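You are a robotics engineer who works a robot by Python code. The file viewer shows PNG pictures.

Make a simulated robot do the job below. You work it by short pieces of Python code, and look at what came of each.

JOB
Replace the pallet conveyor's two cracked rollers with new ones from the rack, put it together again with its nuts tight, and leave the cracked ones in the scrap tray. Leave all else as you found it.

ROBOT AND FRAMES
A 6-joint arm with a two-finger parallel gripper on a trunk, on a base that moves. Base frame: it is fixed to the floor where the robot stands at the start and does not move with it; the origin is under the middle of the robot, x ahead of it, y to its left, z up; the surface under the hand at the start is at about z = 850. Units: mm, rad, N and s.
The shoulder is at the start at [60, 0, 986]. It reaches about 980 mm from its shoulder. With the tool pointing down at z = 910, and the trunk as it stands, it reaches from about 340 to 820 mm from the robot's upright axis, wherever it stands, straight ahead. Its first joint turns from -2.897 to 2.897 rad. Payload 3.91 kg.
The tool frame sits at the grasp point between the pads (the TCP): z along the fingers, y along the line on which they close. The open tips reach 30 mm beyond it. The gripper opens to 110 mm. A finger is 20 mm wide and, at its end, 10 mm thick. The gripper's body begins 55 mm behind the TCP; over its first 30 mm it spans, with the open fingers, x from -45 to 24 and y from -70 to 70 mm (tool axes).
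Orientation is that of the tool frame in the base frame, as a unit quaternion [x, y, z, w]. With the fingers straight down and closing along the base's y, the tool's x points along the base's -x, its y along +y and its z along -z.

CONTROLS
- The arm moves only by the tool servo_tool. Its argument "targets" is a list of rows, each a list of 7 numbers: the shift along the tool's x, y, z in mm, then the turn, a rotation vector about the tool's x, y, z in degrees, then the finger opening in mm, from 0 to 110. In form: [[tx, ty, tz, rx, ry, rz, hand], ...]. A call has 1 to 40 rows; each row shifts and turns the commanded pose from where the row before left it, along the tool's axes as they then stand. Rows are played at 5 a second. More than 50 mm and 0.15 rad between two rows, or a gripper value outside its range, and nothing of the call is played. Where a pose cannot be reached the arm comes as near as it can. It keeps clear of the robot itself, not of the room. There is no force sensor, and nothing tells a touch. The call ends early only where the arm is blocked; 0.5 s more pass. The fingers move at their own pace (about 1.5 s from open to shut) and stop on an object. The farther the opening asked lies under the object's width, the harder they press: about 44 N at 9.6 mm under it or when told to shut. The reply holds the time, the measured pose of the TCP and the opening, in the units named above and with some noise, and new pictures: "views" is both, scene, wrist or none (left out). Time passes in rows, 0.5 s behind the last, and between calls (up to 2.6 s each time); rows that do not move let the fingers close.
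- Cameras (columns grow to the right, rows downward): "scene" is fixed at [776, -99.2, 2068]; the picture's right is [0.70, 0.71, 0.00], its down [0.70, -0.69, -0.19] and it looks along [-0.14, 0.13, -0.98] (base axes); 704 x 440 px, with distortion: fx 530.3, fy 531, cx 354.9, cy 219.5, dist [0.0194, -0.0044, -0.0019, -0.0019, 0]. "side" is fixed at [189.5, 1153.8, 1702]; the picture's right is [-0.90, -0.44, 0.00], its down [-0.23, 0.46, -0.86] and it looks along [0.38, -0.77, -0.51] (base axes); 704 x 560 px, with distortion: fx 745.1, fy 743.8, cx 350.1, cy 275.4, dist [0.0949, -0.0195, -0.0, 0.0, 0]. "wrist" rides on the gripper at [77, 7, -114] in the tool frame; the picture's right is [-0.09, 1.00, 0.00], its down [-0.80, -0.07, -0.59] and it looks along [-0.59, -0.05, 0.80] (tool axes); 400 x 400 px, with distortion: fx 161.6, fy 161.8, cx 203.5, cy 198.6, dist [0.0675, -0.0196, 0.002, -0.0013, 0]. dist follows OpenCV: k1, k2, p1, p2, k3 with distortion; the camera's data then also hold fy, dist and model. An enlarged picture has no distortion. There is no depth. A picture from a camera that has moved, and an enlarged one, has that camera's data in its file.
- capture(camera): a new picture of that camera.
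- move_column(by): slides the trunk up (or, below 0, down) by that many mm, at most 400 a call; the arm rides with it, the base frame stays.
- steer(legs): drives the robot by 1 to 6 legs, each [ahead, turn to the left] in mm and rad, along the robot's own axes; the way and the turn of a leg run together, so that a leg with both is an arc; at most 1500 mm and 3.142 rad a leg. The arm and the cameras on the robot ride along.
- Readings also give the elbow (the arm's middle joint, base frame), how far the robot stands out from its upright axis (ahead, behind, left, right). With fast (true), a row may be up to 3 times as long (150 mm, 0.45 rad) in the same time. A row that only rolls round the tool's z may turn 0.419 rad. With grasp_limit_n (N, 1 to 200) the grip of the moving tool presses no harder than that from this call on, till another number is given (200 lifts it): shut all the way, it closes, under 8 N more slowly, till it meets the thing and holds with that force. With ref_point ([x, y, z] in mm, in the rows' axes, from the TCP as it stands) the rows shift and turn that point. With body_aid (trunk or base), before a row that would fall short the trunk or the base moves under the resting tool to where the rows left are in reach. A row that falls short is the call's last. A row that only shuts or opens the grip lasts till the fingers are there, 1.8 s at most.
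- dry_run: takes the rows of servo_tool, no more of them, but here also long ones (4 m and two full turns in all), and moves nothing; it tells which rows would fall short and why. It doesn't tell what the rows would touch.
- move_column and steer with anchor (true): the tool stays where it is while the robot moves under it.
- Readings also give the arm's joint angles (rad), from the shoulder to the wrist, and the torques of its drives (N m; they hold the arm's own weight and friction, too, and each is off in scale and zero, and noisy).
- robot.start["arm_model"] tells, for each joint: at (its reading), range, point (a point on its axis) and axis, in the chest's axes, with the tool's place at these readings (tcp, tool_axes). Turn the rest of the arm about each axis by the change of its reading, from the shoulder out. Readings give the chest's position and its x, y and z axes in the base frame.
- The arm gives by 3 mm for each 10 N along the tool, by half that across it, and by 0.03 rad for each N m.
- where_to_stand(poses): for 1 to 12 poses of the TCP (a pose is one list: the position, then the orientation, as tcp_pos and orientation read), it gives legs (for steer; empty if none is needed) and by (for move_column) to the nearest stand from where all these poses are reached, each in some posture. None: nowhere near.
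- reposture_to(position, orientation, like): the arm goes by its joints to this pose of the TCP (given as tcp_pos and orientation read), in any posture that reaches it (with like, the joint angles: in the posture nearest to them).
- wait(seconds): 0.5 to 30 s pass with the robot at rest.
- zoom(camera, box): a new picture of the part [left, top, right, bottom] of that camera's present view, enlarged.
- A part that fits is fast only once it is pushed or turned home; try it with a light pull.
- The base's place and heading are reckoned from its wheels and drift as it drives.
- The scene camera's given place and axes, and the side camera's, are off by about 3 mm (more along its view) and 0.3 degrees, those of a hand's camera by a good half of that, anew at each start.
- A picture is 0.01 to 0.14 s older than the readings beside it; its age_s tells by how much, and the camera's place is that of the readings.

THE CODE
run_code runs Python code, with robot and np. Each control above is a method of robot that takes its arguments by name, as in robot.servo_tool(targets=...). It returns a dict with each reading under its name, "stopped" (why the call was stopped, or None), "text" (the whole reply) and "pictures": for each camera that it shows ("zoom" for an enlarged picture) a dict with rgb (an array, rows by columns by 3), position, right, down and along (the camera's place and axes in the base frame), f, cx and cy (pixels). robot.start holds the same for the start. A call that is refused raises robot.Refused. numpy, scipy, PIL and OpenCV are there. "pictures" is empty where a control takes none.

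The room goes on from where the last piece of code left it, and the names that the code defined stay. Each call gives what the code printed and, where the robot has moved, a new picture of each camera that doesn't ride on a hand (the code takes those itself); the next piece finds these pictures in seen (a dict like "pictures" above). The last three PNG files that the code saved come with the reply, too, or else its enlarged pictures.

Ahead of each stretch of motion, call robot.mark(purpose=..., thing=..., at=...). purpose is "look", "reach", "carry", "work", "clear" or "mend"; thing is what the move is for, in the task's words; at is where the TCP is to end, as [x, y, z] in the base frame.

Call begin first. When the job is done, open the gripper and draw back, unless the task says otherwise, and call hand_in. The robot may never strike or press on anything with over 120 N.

Request:
begin()

```text
The code runs in /workdir/runs/start0.
time: 0.0
tcp_pos: [398.4, -279.8, 1065.5]
orientation: [0.0, 1.0, -0.001, 0.0]
gripper_width: 110.2
joint angles: [0.693, 0.115, 0.0, 1.854, 0.0, 1.175, -0.693]
joint torques: [0.32, -10.27, -0.8, -7.85, 0.05, -0.08, 0.02]
elbow: [124.5, -53.5, 1378.1]
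trunk travel left (down, up): [-411.0, 199.0]
robot x, y, heading: [0.2, -1.5, -0.001]
stands out: [453.0, 260.0, 263.0, 351.0]
chest position: [-0.5, -0.3, 986.8]
chest axes: [[1.0, 0.0, -0.0001], [0.0, 1.0, 0.0], [0.0001, 0.0, 1.0]]
at 0 s; pictures: scene, side
```

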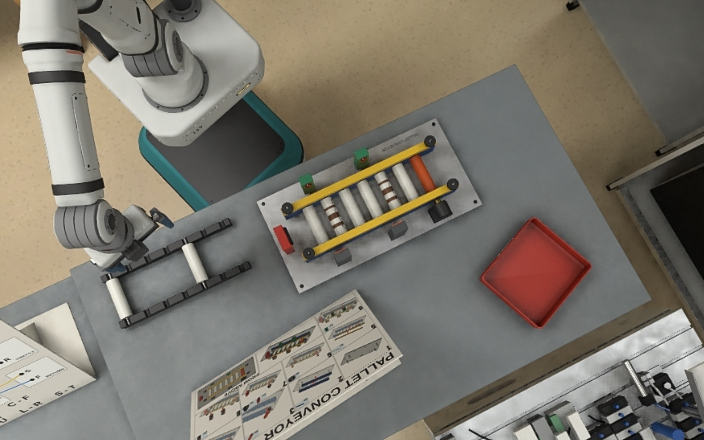

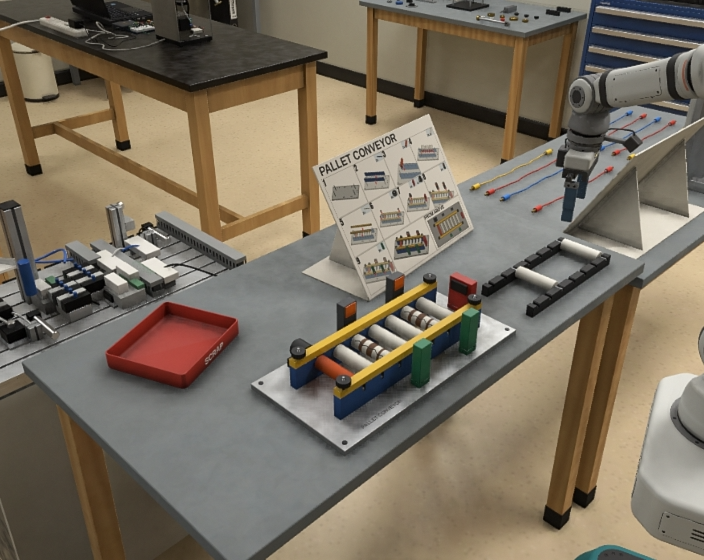

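```python
import json
print({k:v for k,v in robot.start.items() if k not in('pictures','text')})
from PIL import Image
def sv(p,name):
    Image.fromarray(np.asarray(p['rgb']).astype(np.uint8)).save(name)
r=robot.zoom(camera='scene',box=[250,110,490,300]); p=r['pictures']['zoom']; print({k:v for k,v in p.items() if k!='rgb'},p['rgb'].shape); sv(p,'a.png')
r=robot.zoom(camera='side',box=[250,250,520,460]); p=r['pictures']['zoom']; sv(p,'b.png')
r=robot.zoom(camera='side',box=[300,105,490,305]); p=r['pictures']['zoom']; sv(p,'c.png')
```

```text
{'stopped': None, 'time': 0.0, 'tcp_pos': [398.4, -279.8, 1065.5], 'orientation': [0.0, 1.0, -0.001, 0.0], 'gripper_width': 110.2, 'joint angles': [0.693, 0.115, 0.0, 1.854, 0.0, 1.175, -0.693], 'joint torques': [0.32, -10.27, -0.8, -7.85, 0.05, -0.08, 0.02], 'elbow': [124.5, -53.5, 1378.1], 'trunk travel left (down, up)': [-411.0, 199.0], 'robot x, y, heading': [0.2, -1.5, -0.001], 'stands out': [453.0, 260.0, 263.0, 351.0], 'chest position': [-0.5, -0.3, 986.8], 'chest axes': [[1.0, 0.0, -0.0001], [0.0, 1.0, 0.0], [0.0001, 0.0, 1.0]], 'arm_model': {'at': [0.69324, 0.11449, 0.0, 1.85319, -0.00017, 1.17373, -0.69307], 'range': [[-2.86234, 2.86234], [-1.46608, 2.05949], [0.0, 0.0], [0.03491, 2.56563], [-2.86234, 2.86234], [-2.00713, 2.00713], [-3.00197, 3.00197]], 'point': [[59.9, 0.0, -159.8], [59.9, 0.0, 0.2], [70.5, -8.8, 119.4], [124.0, -53.2, 393.2], [219.2, -132.3, 382.3], [397.7, -280.6, 285.0], [397.7, -280.6, 215.0]], 'axis': [[0.0001, 0.0, -1.0], [0.639, 0.7692, 0.0], [0.0, 0.0, 0.0], [0.639, 0.7692, 0.0], [0.7094, -0.5893, -0.3866], [0.6389, 0.7693, -0.0001], [0.0, -0.0001, -1.0]], 'slides': [False, False, False, False, False, False, False], 'tcp': [397.7, -280.6, 80.0], 'tool_axes': [[-1.0, 0.0001, 0.0], [0.0001, 1.0, -0.0001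], [0.0, -0.0001, -1.0]]}}
{'position': array([ 776. ,  -99.2, 2068. ]), 'right': array([0.7025, 0.7117, 0.    ]), 'down': array([ 0.6987, -0.6897, -0.1899]), 'along': array([-0.1351,  0.1334, -0.9818]), 'f': 1235.4, 'cx': 316.5, 'cy': 254.1, 'age_s': 0.043} (442, 704, 3)
at 0 s; pictures: a.png, b.png, c.png
```

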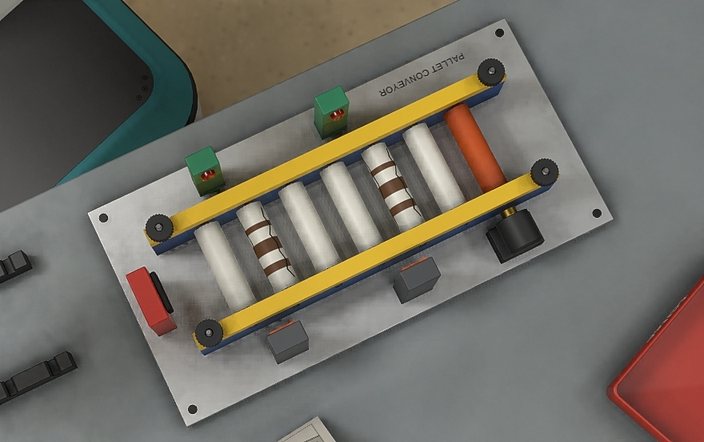

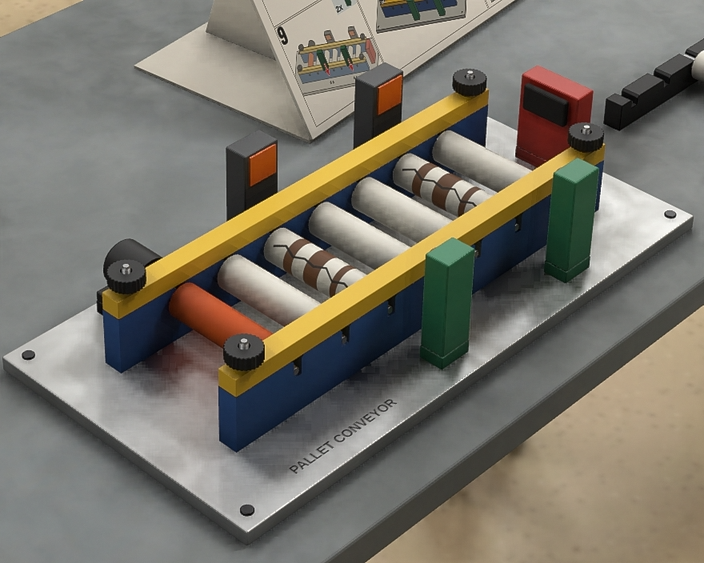

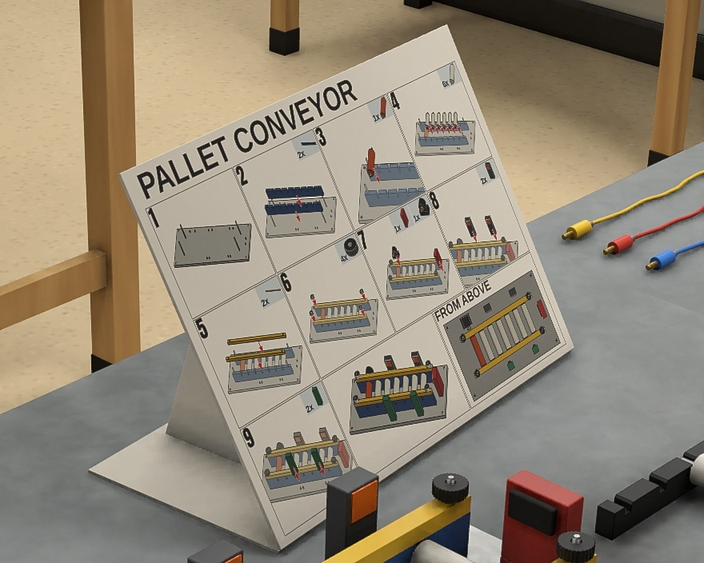

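```python
r=robot.zoom(camera='side',box=[330,140,420,230]); sv(r['pictures']['zoom'],'a.png')
r=robot.zoom(camera='side',box=[385,120,475,215]); sv(r['pictures']['zoom'],'b.png')
r=robot.zoom(camera='scene',box=[185,285,410,440]); p=r['pictures']['zoom']; Image.fromarray(p['rgb']).rotate(180).save('c.png')
```

```text
at 0 s; pictures: a.png, b.png, c.png
```

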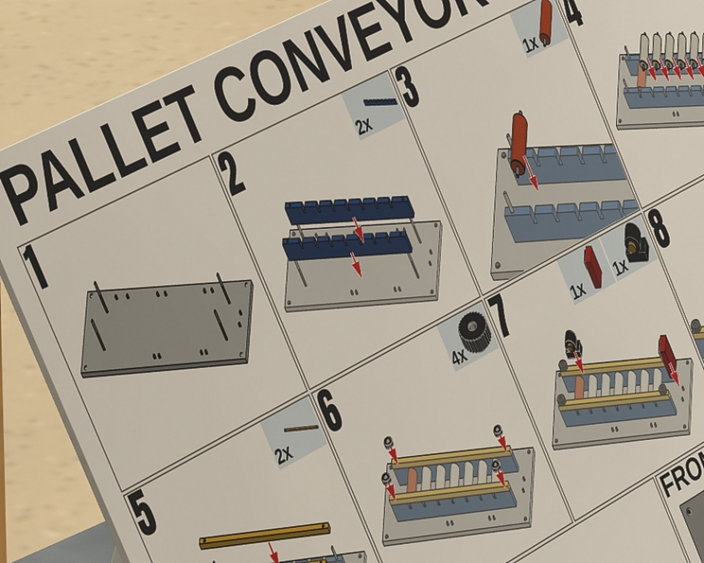

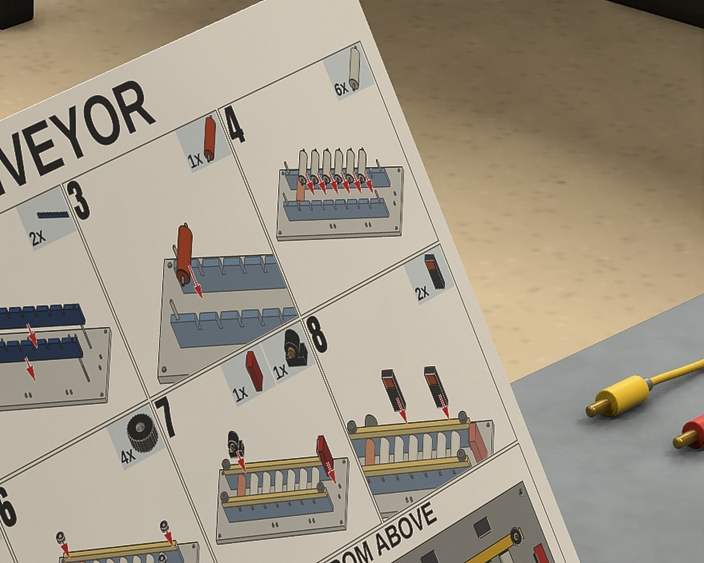

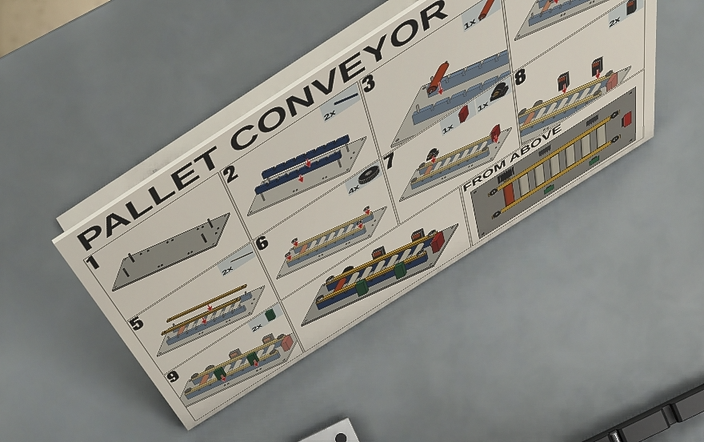

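```python
r=robot.zoom(camera='side',box=[470,220,630,330]); sv(r['pictures']['zoom'],'a.png')
r=robot.zoom(camera='scene',box=[90,205,270,340]); sv(r['pictures']['zoom'],'b.png')
r=robot.zoom(camera='side',box=[275,325,395,425]); sv(r['pictures']['zoom'],'c.png')
```

```text
at 0 s; pictures: a.png, b.png, c.png
```

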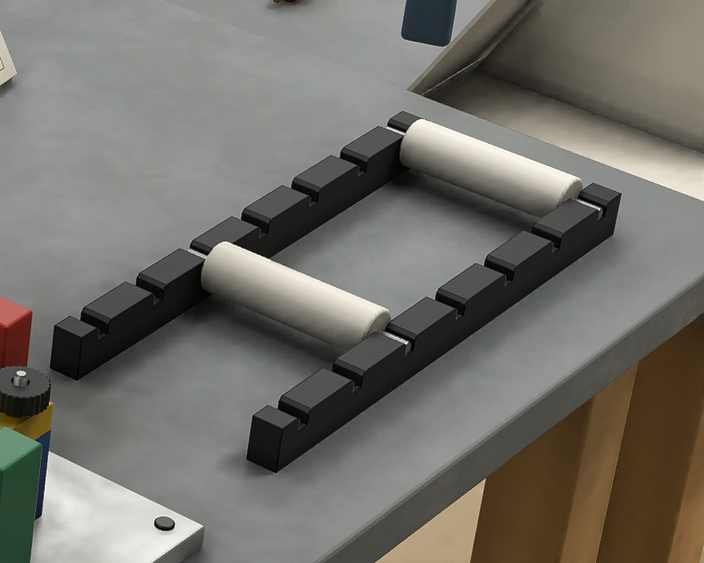

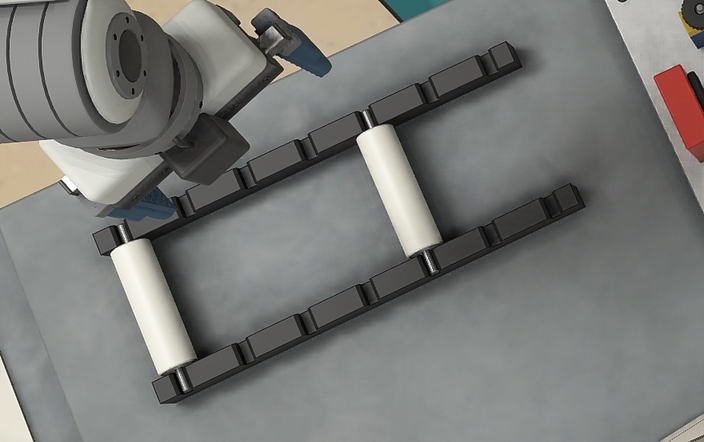

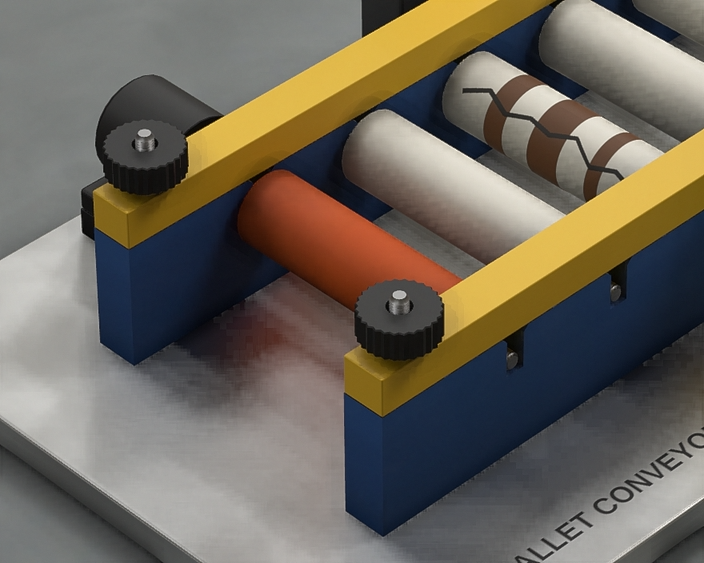

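```python
import cv2
from scipy.spatial.transform import Rotation as Rot
from PIL import ImageDraw
Z={}
def zm(name,cam,box,save=True):
    p=robot.zoom(camera=cam,box=box)['pictures']['zoom']; Z[name]=p
    if save: sv(p,name+'.png')
    return p
def ray(p,u,v):
    d=np.array(p['along'])+np.array(p['right'])*(u-p['cx'])/p['f']+np.array(p['down'])*(v-p['cy'])/p['f']
    return np.array(p['position'],float),d/np.linalg.norm(d)
def proj(p,X):
    d=np.asarray(X,float)-np.array(p['position']); z=d@np.array(p['along'])
    return np.stack([p['cx']+p['f']*(d@np.array(p['right']))/z,p['cy']+p['f']*(d@np.array(p['down']))/z],-1)
def atz(p,u,v,z):
    o,d=ray(p,u,v); return o+d*(z-o[2])/d[2]
def tri(*obs):
    A=np.zeros((3,3));b=np.zeros(3);R=[]
    for p,u,v in obs:
        o,d=ray(p,u,v);M=np.eye(3)-np.outer(d,d);A+=M;b+=M@o;R.append((o,M))
    X=np.linalg.solve(A,b)
    return X,[round(float(np.linalg.norm(M@(X-o))),2) for o,M in R]
np.set_printoptions(precision=2,suppress=True)
zm('s1','scene',[380,125,497,225]);zm('s2','scene',[255,185,372,280]);zm('d2','side',[395,260,512,360])
for k in ['s1','s2','d2']: print(k,{a:b for a,b in Z[k].items() if a!='rgb'})
zm('d1','side',[275,325,395,425],False)
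```

```text
s1 {'position': array([ 776. ,  -99.2, 2068. ]), 'right': array([0.7 , 0.71, 0.  ]), 'down': array([ 0.7 , -0.69, -0.19]), 'along': array([-0.14,  0.13, -0.98]), 'f': 2347.8, 'cx': -18.3, 'cy': 417.0, 'age_s': 0.043}
s2 {'position': array([ 776. ,  -99.2, 2068. ]), 'right': array([0.7 , 0.71, 0.  ]), 'down': array([ 0.7 , -0.69, -0.19]), 'along': array([-0.14,  0.13, -0.98]), 'f': 2466.6, 'cx': 544.0, 'cy': 160.1, 'age_s': 0.043}
d2 {'position': array([ 189.5, 1153.8, 1702. ]), 'right': array([-0.9 , -0.44,  0.  ]), 'down': array([-0.23,  0.46, -0.86]), 'along': array([ 0.38, -0.77, -0.51]), 'f': 4196.6, 'cx': -228.3, 'cy': 86.5, 'age_s': 0.034}
at 0 s; pictures: s1.png, s2.png, d2.png
```

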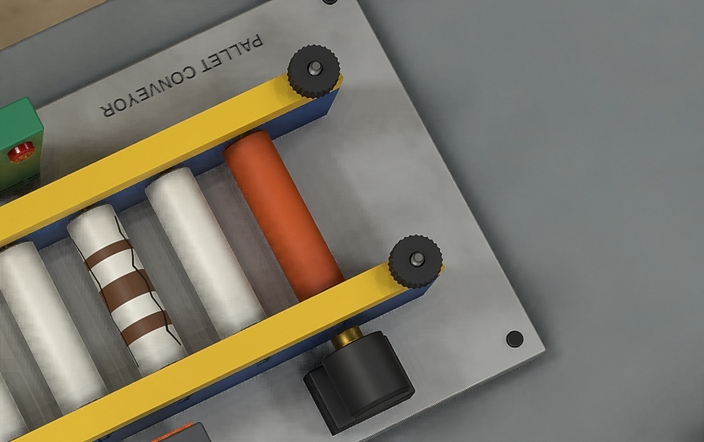

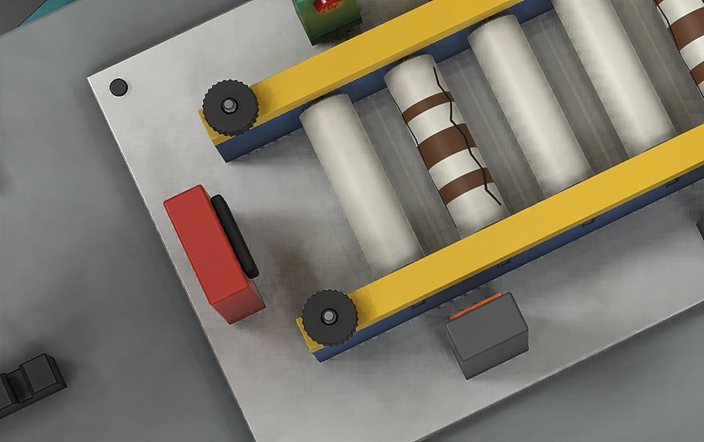

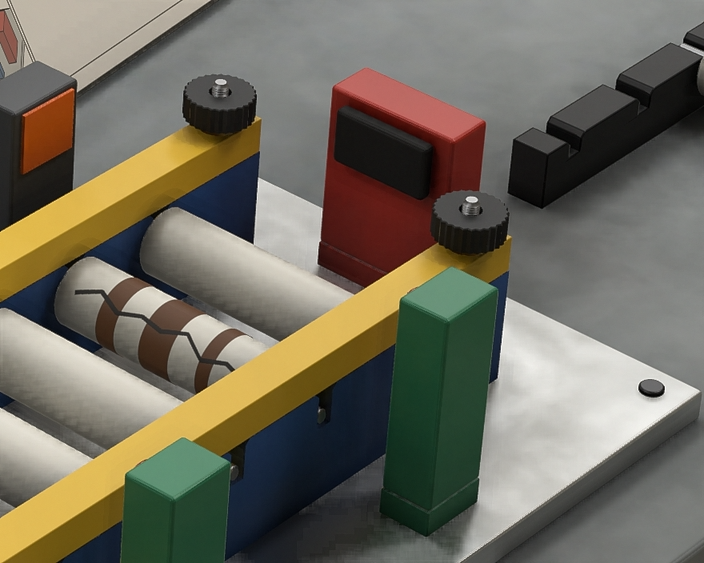

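```python
s1,s2,d1,d2=[Z[k] for k in('s1','s2','d1','d2')]
P={}
P['A']=tri((s1,315.5,67.5),(d1,399,295))
P['B']=tri((s1,417.5,258),(d1,144,133))
P['C']=tri((s2,229,104),(d2,472,199))
P['D']=tri((s2,328.5,316),(d2,221,82))
P['screw']=tri((s2,118.5,87),(d2,651,386))
P['platecorner']=tri((s2,87,77),(d2,700,392))
P['railcornerC']=tri((s2,198.5,112),(d2,512,238))
P['railcornerD']=tri((s2,296,321),(d2,261,119))
P['redtop1']=tri((s2,164,203),(d2,486,121))
P['redtop2']=tri((s2,210,305),(d2,365,68))
P['railB']=tri((s1,443,268),(d1,94,188))
P['railA']=tri((s1,342,81),(d1,345,355))
for k,v in P.items(): print(k,v)
A,B,C,D=[P[k][0] for k in 'ABCD']
print(np.linalg.norm(A-B),np.linalg.norm(C-D),np.linalg.norm(A-C),np.linalg.norm(B-D), np.degrees(np.arctan2(*(A-C)[[1,0]])),np.degrees(np.arctan2(*(B-D)[[1,0]])))
def big(p,u,v,r=50,s=7):
    im=np.asarray(p['rgb']); M=np.array([[s,0,-s*(u-r)],[0,s,-s*(v-r)]],float)
    return cv2.warpAffine(im,M,(2*r*s,2*r*s),flags=cv2.INTER_CUBIC)
Image.fromarray(np.hstack([big(d1,399,320,60,6),big(s1,315,70,60,6)])).save('a.png')
r=robot.capture(camera='wrist'); w0=r['pictures']['wrist']; print({a:b for a,b in w0.items() if a!='rgb'}); sv(w0,'w.png')
zm('w0','wrist',[0,0,400,400]); print({a:b for a,b in Z['w0'].items() if a!='rgb'},Z['w0']['rgb'].shape)
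```

```text
A (array([616.59, 300.87, 943.57]), [5.33, 5.33])
B (array([720.47, 265.74, 943.68]), [5.49, 5.49])
C (array([504.24, -30.55, 945.14]), [4.96, 4.96])
D (array([608.43, -66.03, 944.7 ]), [4.94, 4.94])
screw (array([441.54, -59.1 , 870.08]), [5.62, 5.62])
platecorner (array([426.06, -66.76, 867.6 ]), [5.61, 5.61])
railcornerC (array([492.21, -42.37, 926.1 ]), [4.93, 4.93])
railcornerD (array([596.65, -77.92, 926.13]), [4.93, 4.93])
redtop1 (array([516.69, -84.02, 943.64]), [4.77, 4.77])
redtop2 (array([ 566.62, -101.14,  943.06]), [5.25, 5.25])
railB (array([732.19, 276.74, 926.42]), [5.63, 5.63])
railA (array([628.48, 311.84, 925.27]), [5.43, 5.43])
109.6621270679727 110.06330621555925 349.956375054588 350.1831371264006 71.2733042810425 71.33879253996918
{'position': array([ 321.2, -274.4, 1180.1]), 'right': array([0.09, 1.  , 0.  ]), 'down': array([ 0.8 , -0.07,  0.59]), 'along': array([ 0.59, -0.05, -0.8 ]), 'f': 161.6, 'cx': 203.5, 'cy': 198.6, 'fy': 161.8, 'dist': array([ 0.07, -0.02,  0.  , -0.  ,  0.  ]), 'model': 'radial', 'age_s': 0.053}
{'position': array([ 321.2, -274.4, 1180.1]), 'right': array([0.09, 1.  , 0.  ]), 'down': array([ 0.8 , -0.07,  0.59]), 'along': array([ 0.59, -0.05, -0.8 ]), 'f': 165.8, 'cx': 202.5, 'cy': 200.6, 'age_s': 0.053} (400, 400, 3)
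at 0 s; pictures: a.png, w.png, w0.png
```

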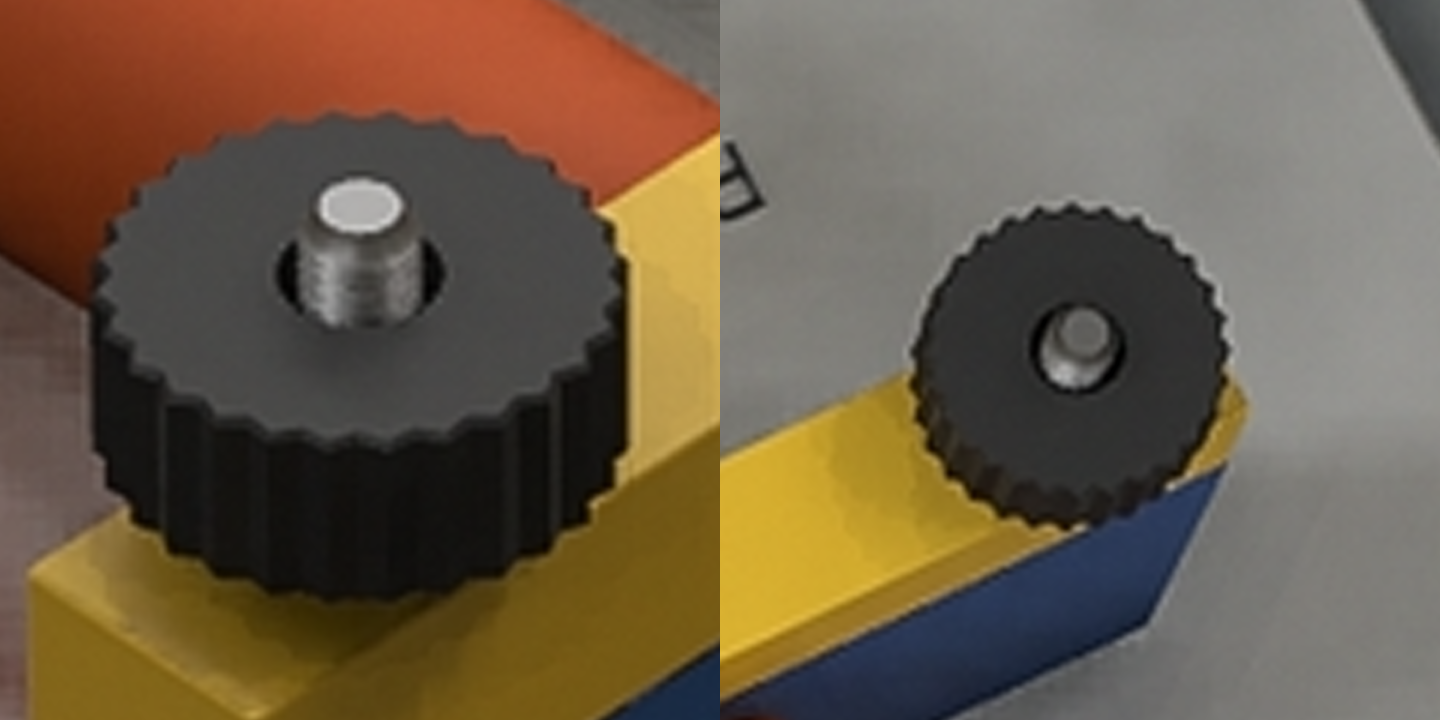

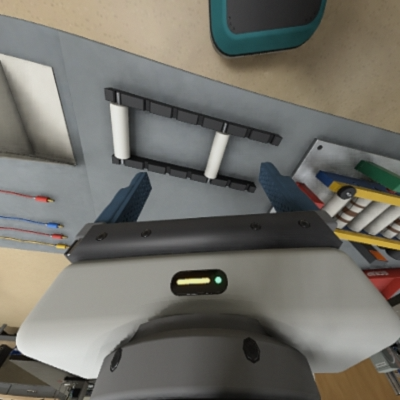

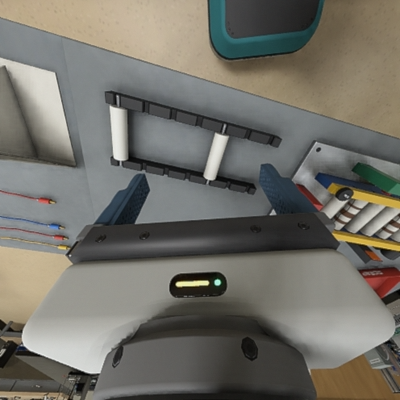

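```python
th=np.radians(71.3); U=np.array([np.cos(th),np.sin(th),0]); N=np.array([np.sin(th),-np.cos(th),0]); Zv=np.array([0,0,1.])
def W(u,n,z): return U*u+N*n+Zv*z
def UN(X): return np.array([X@U,X@N,X[2]])
zm('sfull','scene',[0,0,704,440],False)
def ortho(p,z,u0,u1,n0,n1,s=1.0,grid=100):
    uu,nn=np.meshgrid(np.arange(u0,u1,1/s),np.arange(n0,n1,1/s))
    X=uu[...,None]*U+nn[...,None]*N+Zv*z
    q=proj(p,X).astype(np.float32)
    im=cv2.remap(np.asarray(p['rgb']),q[...,0],q[...,1],cv2.INTER_CUBIC).copy()
    if grid:
        for u in np.arange(np.ceil(u0/grid)*grid,u1,grid):
            cv2.line(im,(int((u-u0)*s),0),(int((u-u0)*s),im.shape[0]),(0,255,255),1); cv2.putText(im,str(int(u)),(int((u-u0)*s)+2,12),0,0.4,(255,255,0))
        for n in np.arange(np.ceil(n0/grid)*grid,n1,grid):
            cv2.line(im,(0,int((n-n0)*s)),(im.shape[1],int((n-n0)*s)),(0,255,255),1); cv2.putText(im,str(int(n)),(2,int((n-n0)*s)-2),0,0.4,(255,255,0))
    return im
Image.fromarray(ortho(Z['sfull'],853,-500,900,50,1100)).save('a.png')
zm('w1','wrist',[290,130,400,240]); zm('w2','wrist',[95,65,290,215])
for k in 'ABCD': print(k,UN(P[k][0]))
```

```text
A [482.68 487.58 943.57]
B [482.7  597.24 943.68]
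C [132.73 487.42 945.14]
D [132.52 597.48 944.7 ]
at 0 s; pictures: a.png, w1.png, w2.png
```

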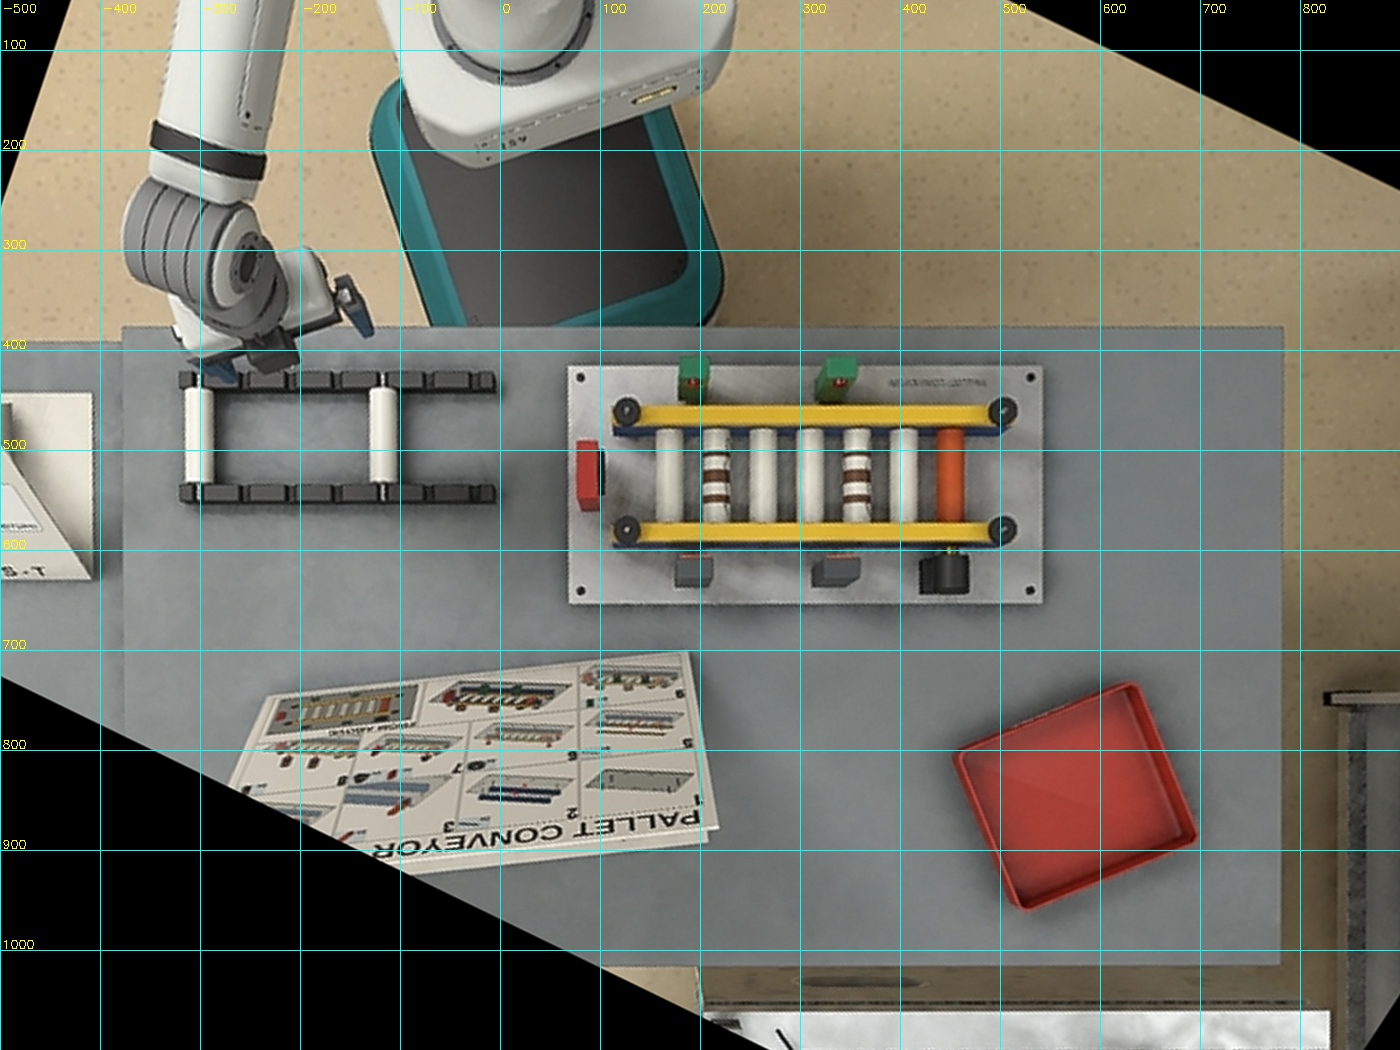

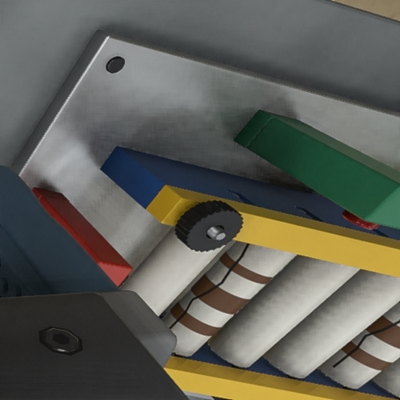

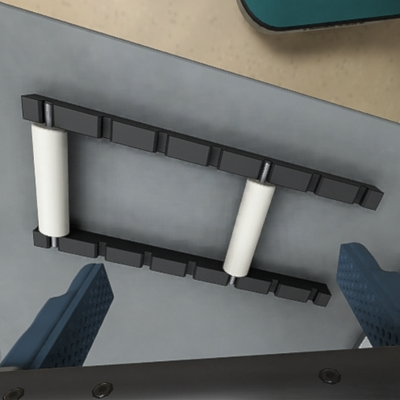

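```python
zm('g','side',[520,110,640,230]); zm('d3','side',[325,260,445,400]); zm('s3','scene',[295,140,415,275])
for i in range(4):
    r=robot.capture(camera='wrist'); print({k:v for k,v in r.items() if k not in('pictures','text')}, r['pictures']['wrist']['position'].tolist(),r['pictures']['wrist']['along'].tolist())
def Rdown(yaw):
    # yaw: heading (rad) of the tool's -x axis
    c,s=np.cos(yaw),np.sin(yaw)
    return np.array([[-c,-s,0],[-s,c,0],[0,0,-1.]])
q=Rot.from_matrix(Rdown(th-np.pi/2)).as_quat().tolist()
poses=[list(W(*x))+q for x in [(-300,490,900),(560,820,960),(560,820,900),(133,487,960),(483,597,960),(300,487,1000),(620,450,880),(-160,640,880)]]
print(robot.where_to_stand(poses=poses))
```

```text
{'stopped': None, 'taken': ''} [321.2, -274.4, 1180.1] [0.5926, -0.0517, -0.8038]
{'stopped': None, 'taken': ''} [321.2, -274.4, 1180.1] [0.5926, -0.0517, -0.8038]
{'stopped': None, 'taken': ''} [321.2, -274.4, 1180.1] [0.5926, -0.0517, -0.8038]
{'stopped': None, 'taken': ''} [321.2, -274.4, 1180.1] [0.5926, -0.0517, -0.8038]
{'stopped': None, 'text': 'legs: [[0.0, 0.166], [456.2, 0.0], [0.0, -0.166]]\nby: -200.0', 'legs': [[0.0, 0.166], [456.2, 0.0], [0.0, -0.166]], 'by': -200.0, 'pictures': {}}
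at 0 s; pictures: scene, side, g.png, d3.png, s3.png
```

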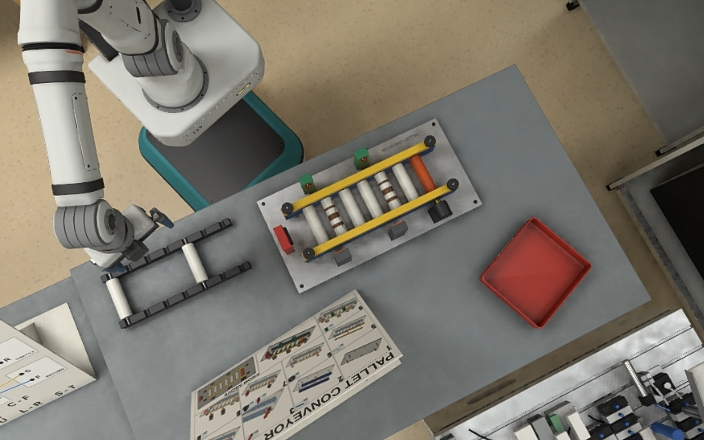

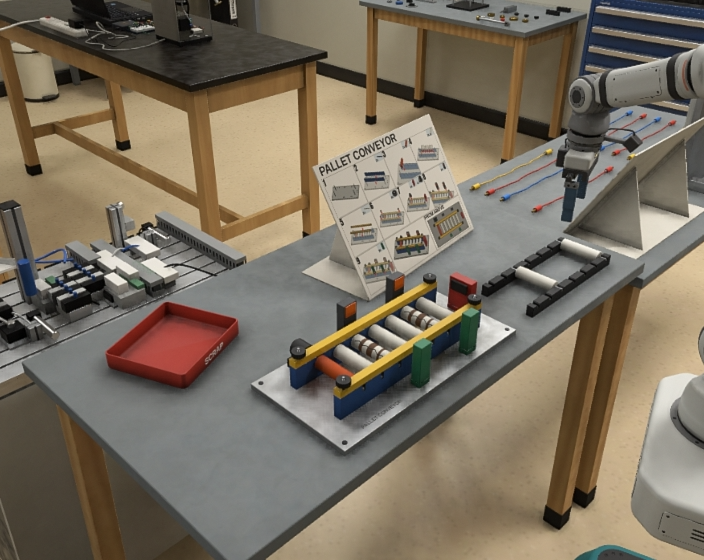

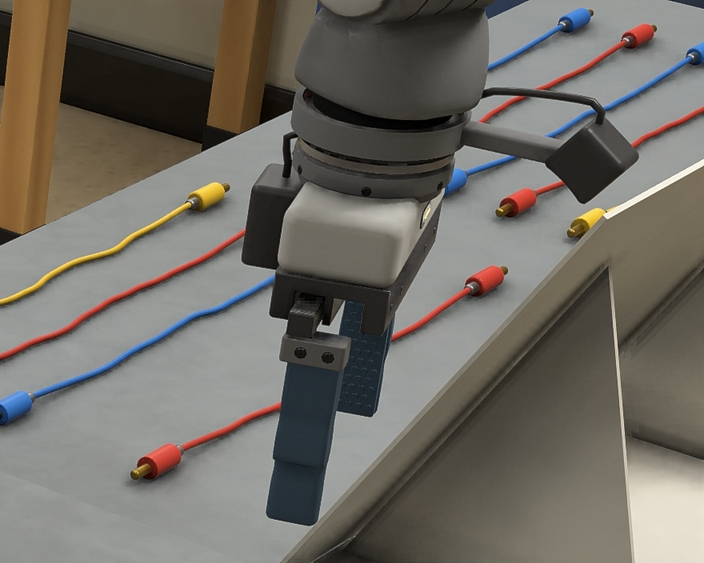

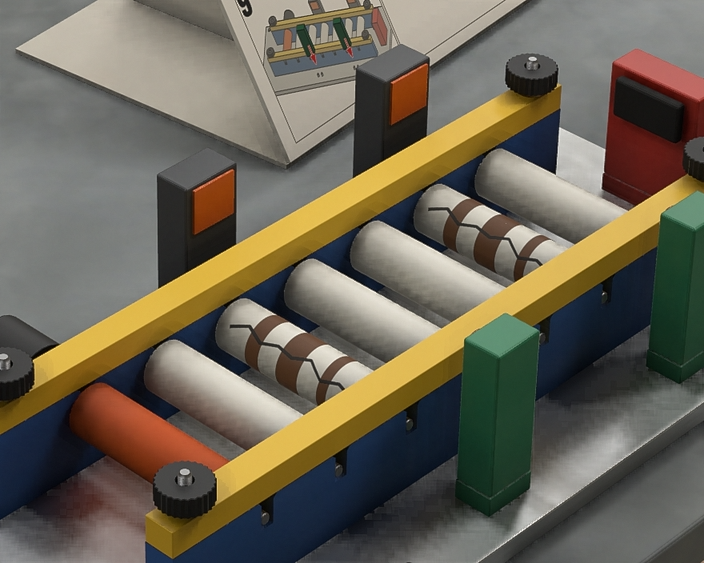

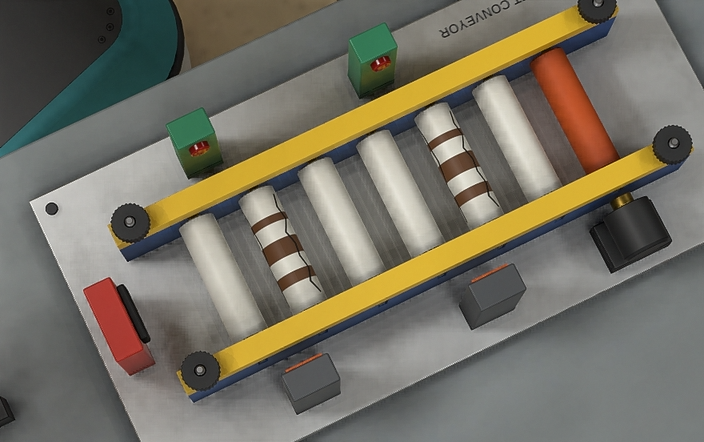

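```python
s3,d3=Z['s3'],Z['d3']
L={'g2_in_lo':((s3,359,56),(d3,506,313)),'g2_in_hi':((s3,397,42),(d3,464,339)),'g2_out_hi':((s3,386,22),(d3,496,353)),'g2_out_lo':((s3,349,39),(d3,539,327)),
'k2_in_hi':((s3,517,264),(d3,190,189)),'k2_in_lo':((s3,468,284),(d3,236,163)),'k2_out_hi':((s3,527,288),(d3,157,174)),
'k1_in_lo':((s3,282,374),(d3,429,58)),'k1_in_hi':((s3,331,353),(d3,385,80)),
'g1_in_hi':((s2,0,0),(d2,0,0))}
del L['g1_in_hi']
L['g1_in_hi']=((s3,212,126),(d2,400,298)); L['g1_out_lo']=((s3,166,125),(d2,497,288))
for k,o in L.items():
    X,e=tri(*o); print(k,UN(X),e)
for k in ['railcornerC','railcornerD','redtop1','redtop2','railA','railB','platecorner','screw']: print(k,UN(P[k][0]))
zm('rs','scene',[165,210,262,290]); zm('rd','side',[475,245,590,325]); zm('rs2','scene',[92,262,180,335]); zm('rd2','side',[540,228,620,290],False)
```

```text
g2_in_lo [318.53 456.25 955.58] [6.75, 6.75]
g2_in_hi [345.31 457.73 954.73] [6.0, 6.0]
g2_out_hi [344.35 441.69 955.25] [5.4, 5.4]
g2_out_lo [316.79 441.35 954.84] [5.25, 5.25]
k2_in_hi [347.18 624.9  953.63] [2.87, 2.87]
k2_in_lo [314.24 624.45 953.01] [5.32, 5.32]
k2_out_hi [347.36 643.34 953.33] [4.95, 4.95]
k1_in_lo [179.54 624.69 953.33] [5.08, 5.08]
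k1_in_hi [212.95 625.36 954.53] [3.74, 3.74]
g1_in_hi [209.8  457.25 955.52] [6.75, 6.75]
g1_out_lo [181.66 441.49 953.45] [5.12, 5.12]
railcornerC [117.68 479.81 926.1 ]
railcornerD [117.49 590.14 926.13]
redtop1 [ 86.07 516.36 943.64]
redtop2 [ 85.87 569.13 943.06]
railA [496.88 495.32 925.27]
railB [496.88 604.82 926.42]
platecorner [ 73.37 424.97 867.6 ]
screw [ 85.59 437.18 870.08]
at 0 s; pictures: rs.png, rd.png, rs2.png
```

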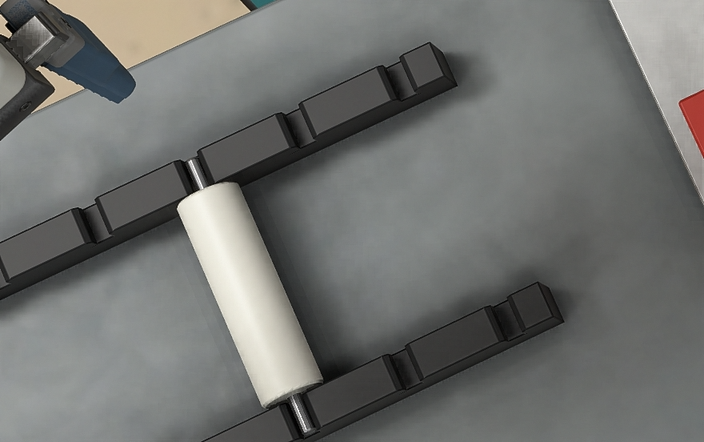

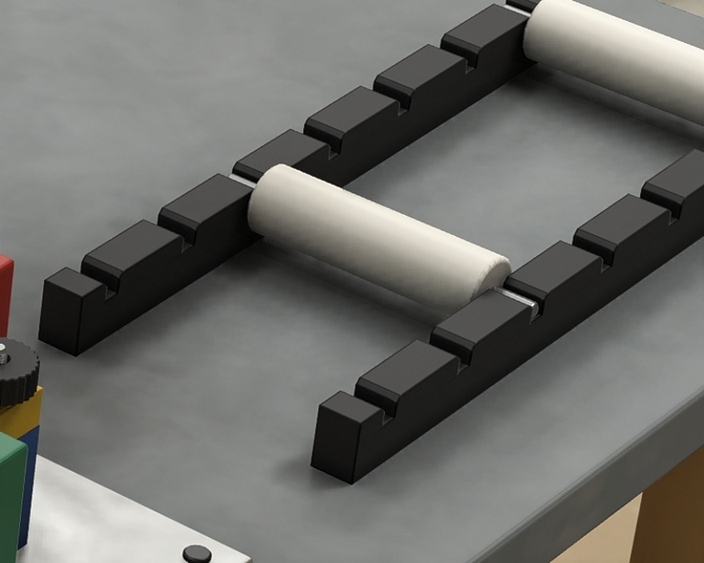

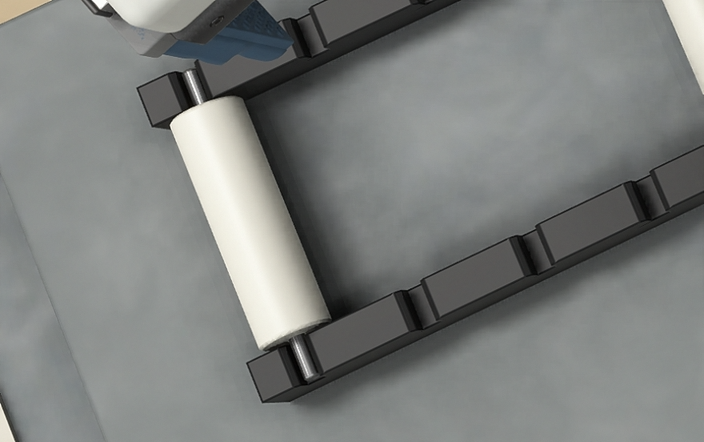

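```python
def rd(r):
    print({k:r[k] for k in ['time','stopped','tcp_pos','orientation','gripper_width','joint angles','joint torques','robot x, y, heading','chest position'] if k in r})
robot.mark(purpose='reach',thing='nut',at=[649,109,1065])
r=robot.steer(legs=[[0,1.03],[233,-0.52]]); rd(r); print(r['text'])
last=r
p=robot.capture(camera='wrist')['pictures']['wrist']; sv(p,'w.png')
```

```text
{'time': 5.0, 'stopped': None, 'tcp_pos': [640.6, 113.7, 1066.3], 'orientation': [-0.246, 0.969, -0.001, 0.002], 'gripper_width': 110.2, 'joint angles': [0.693, 0.113, 0.0, 1.855, 0.0, 1.171, -0.693], 'joint torques': [0.46, -10.4, -1.12, -7.56, 0.14, -0.08, -0.06], 'robot x, y, heading': [156.4, 169.5, 0.496], 'chest position': [155.6, 171.9, 984.8]}
time: 5.0
tcp_pos: [640.6, 113.7, 1066.3]
orientation: [-0.246, 0.969, -0.001, 0.002]
gripper_width: 110.2
joint angles: [0.693, 0.113, 0.0, 1.855, 0.0, 1.171, -0.693]
joint torques: [0.46, -10.4, -1.12, -7.56, 0.14, -0.08, -0.06]
elbow: [291.1, 183.8, 1379.0]
trunk travel left (down, up): [-411.0, 199.0]
robot x, y, heading: [156.4, 169.5, 0.496]
stands out: [452.0, 260.0, 263.0, 351.0]
chest position: [155.6, 171.9, 984.8]
chest axes: [[0.8793, 0.4763, 0.0002], [-0.4763, 0.8793, -0.0001], [-0.0002, 0.0, 1.0]]
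at 5 s; pictures: scene, side, w.png
```

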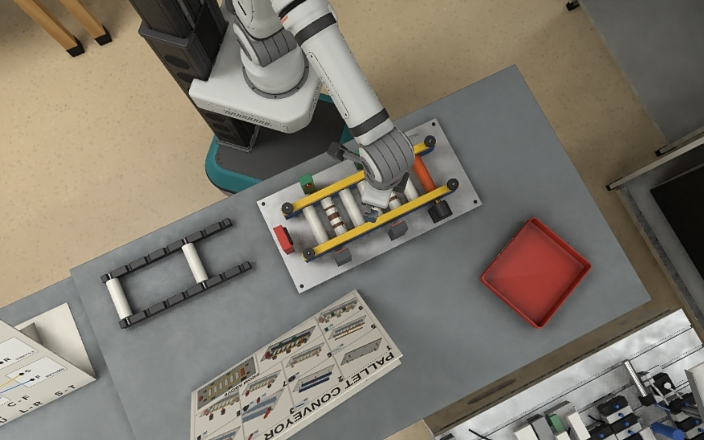

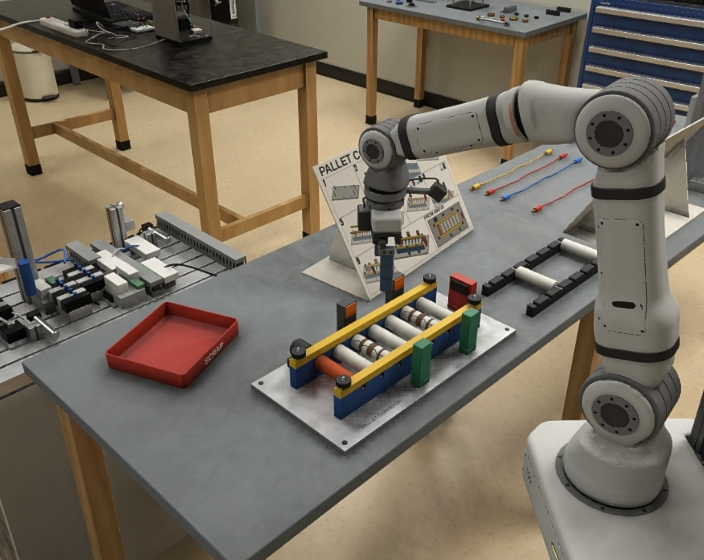

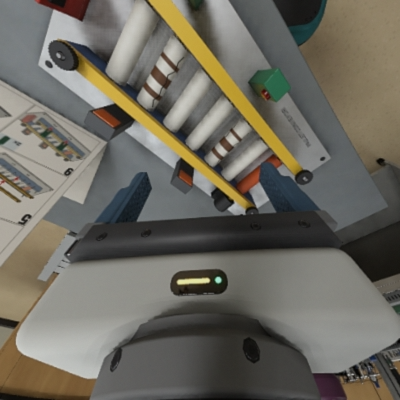

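```python
def rawproj(p,X):
    d=np.asarray(X,float)-np.array(p['position']); z=d@np.array(p['along'])
    x=d@np.array(p['right'])/z; y=d@np.array(p['down'])/z
    k=p['dist']; r2=x*x+y*y; g=1+k[0]*r2+k[1]*r2*r2
    xd=x*g+2*k[2]*x*y+k[3]*(r2+2*x*x); yd=y*g+k[2]*(r2+2*y*y)+2*k[3]*x*y
    return np.array([p['cx']+p['f']*xd,p['cy']+p['fy']*yd])
def wz(name,X,h=34,cam='wrist'):
    p=robot.capture(camera=cam)['pictures'][cam]
    u,v=rawproj(p,X); H,Wd=p['rgb'].shape[:2]
    u=int(np.clip(round(u),h,Wd-h)); v=int(np.clip(round(v),h,H-h))
    return zm(name,cam,[u-h,v-h,u+h,v+h],False)
def sheet(ims,name,s=2,cols=2,grid=True):
    T=[]
    for im in ims:
        if isinstance(im,dict): im=im['rgb']
        a=cv2.resize(np.asarray(im),None,fx=s,fy=s,interpolation=cv2.INTER_CUBIC)
        if grid:
            for t in range(0,max(im.shape[:2]),50):
                q=int((t+0.5)*s-0.5)
                cv2.line(a,(q,0),(q,8),(0,255,255),1); cv2.putText(a,str(t),(q+2,18),0,0.4,(0,255,255))
                cv2.line(a,(0,q),(8,q),(0,255,255),1); cv2.putText(a,str(t),(10,q+4),0,0.4,(0,255,255))
        T.append(a)
    h=max(a.shape[0] for a in T); w=max(a.shape[1] for a in T); rows=(len(T)+cols-1)//cols
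    out=np.zeros((rows*h,min(cols,len(T))*w,3),np.uint8)
    for i,a in enumerate(T): out[(i//cols)*h:(i//cols)*h+a.shape[0],(i%cols)*w:(i%cols)*w+a.shape[1]]=a
    Image.fromarray(out).save(name)
wz('v0D',D); wz('v0A',A); wz('v0B',B); wz('v0g',W(330,450,955))
sheet([Z[k] for k in('v0D','v0A','v0B','v0g')],'a.png')
for k,X in (('v0D',D),('v0A',A),('v0B',B)): print(k,proj(Z[k],X),Z[k]['f'])
```

```text
v0D [201.2  203.23] 977.3
v0A [204.93 202.54] 966.8
v0B [204.79 199.08] 957.6
at 5 s; pictures: a.png
```

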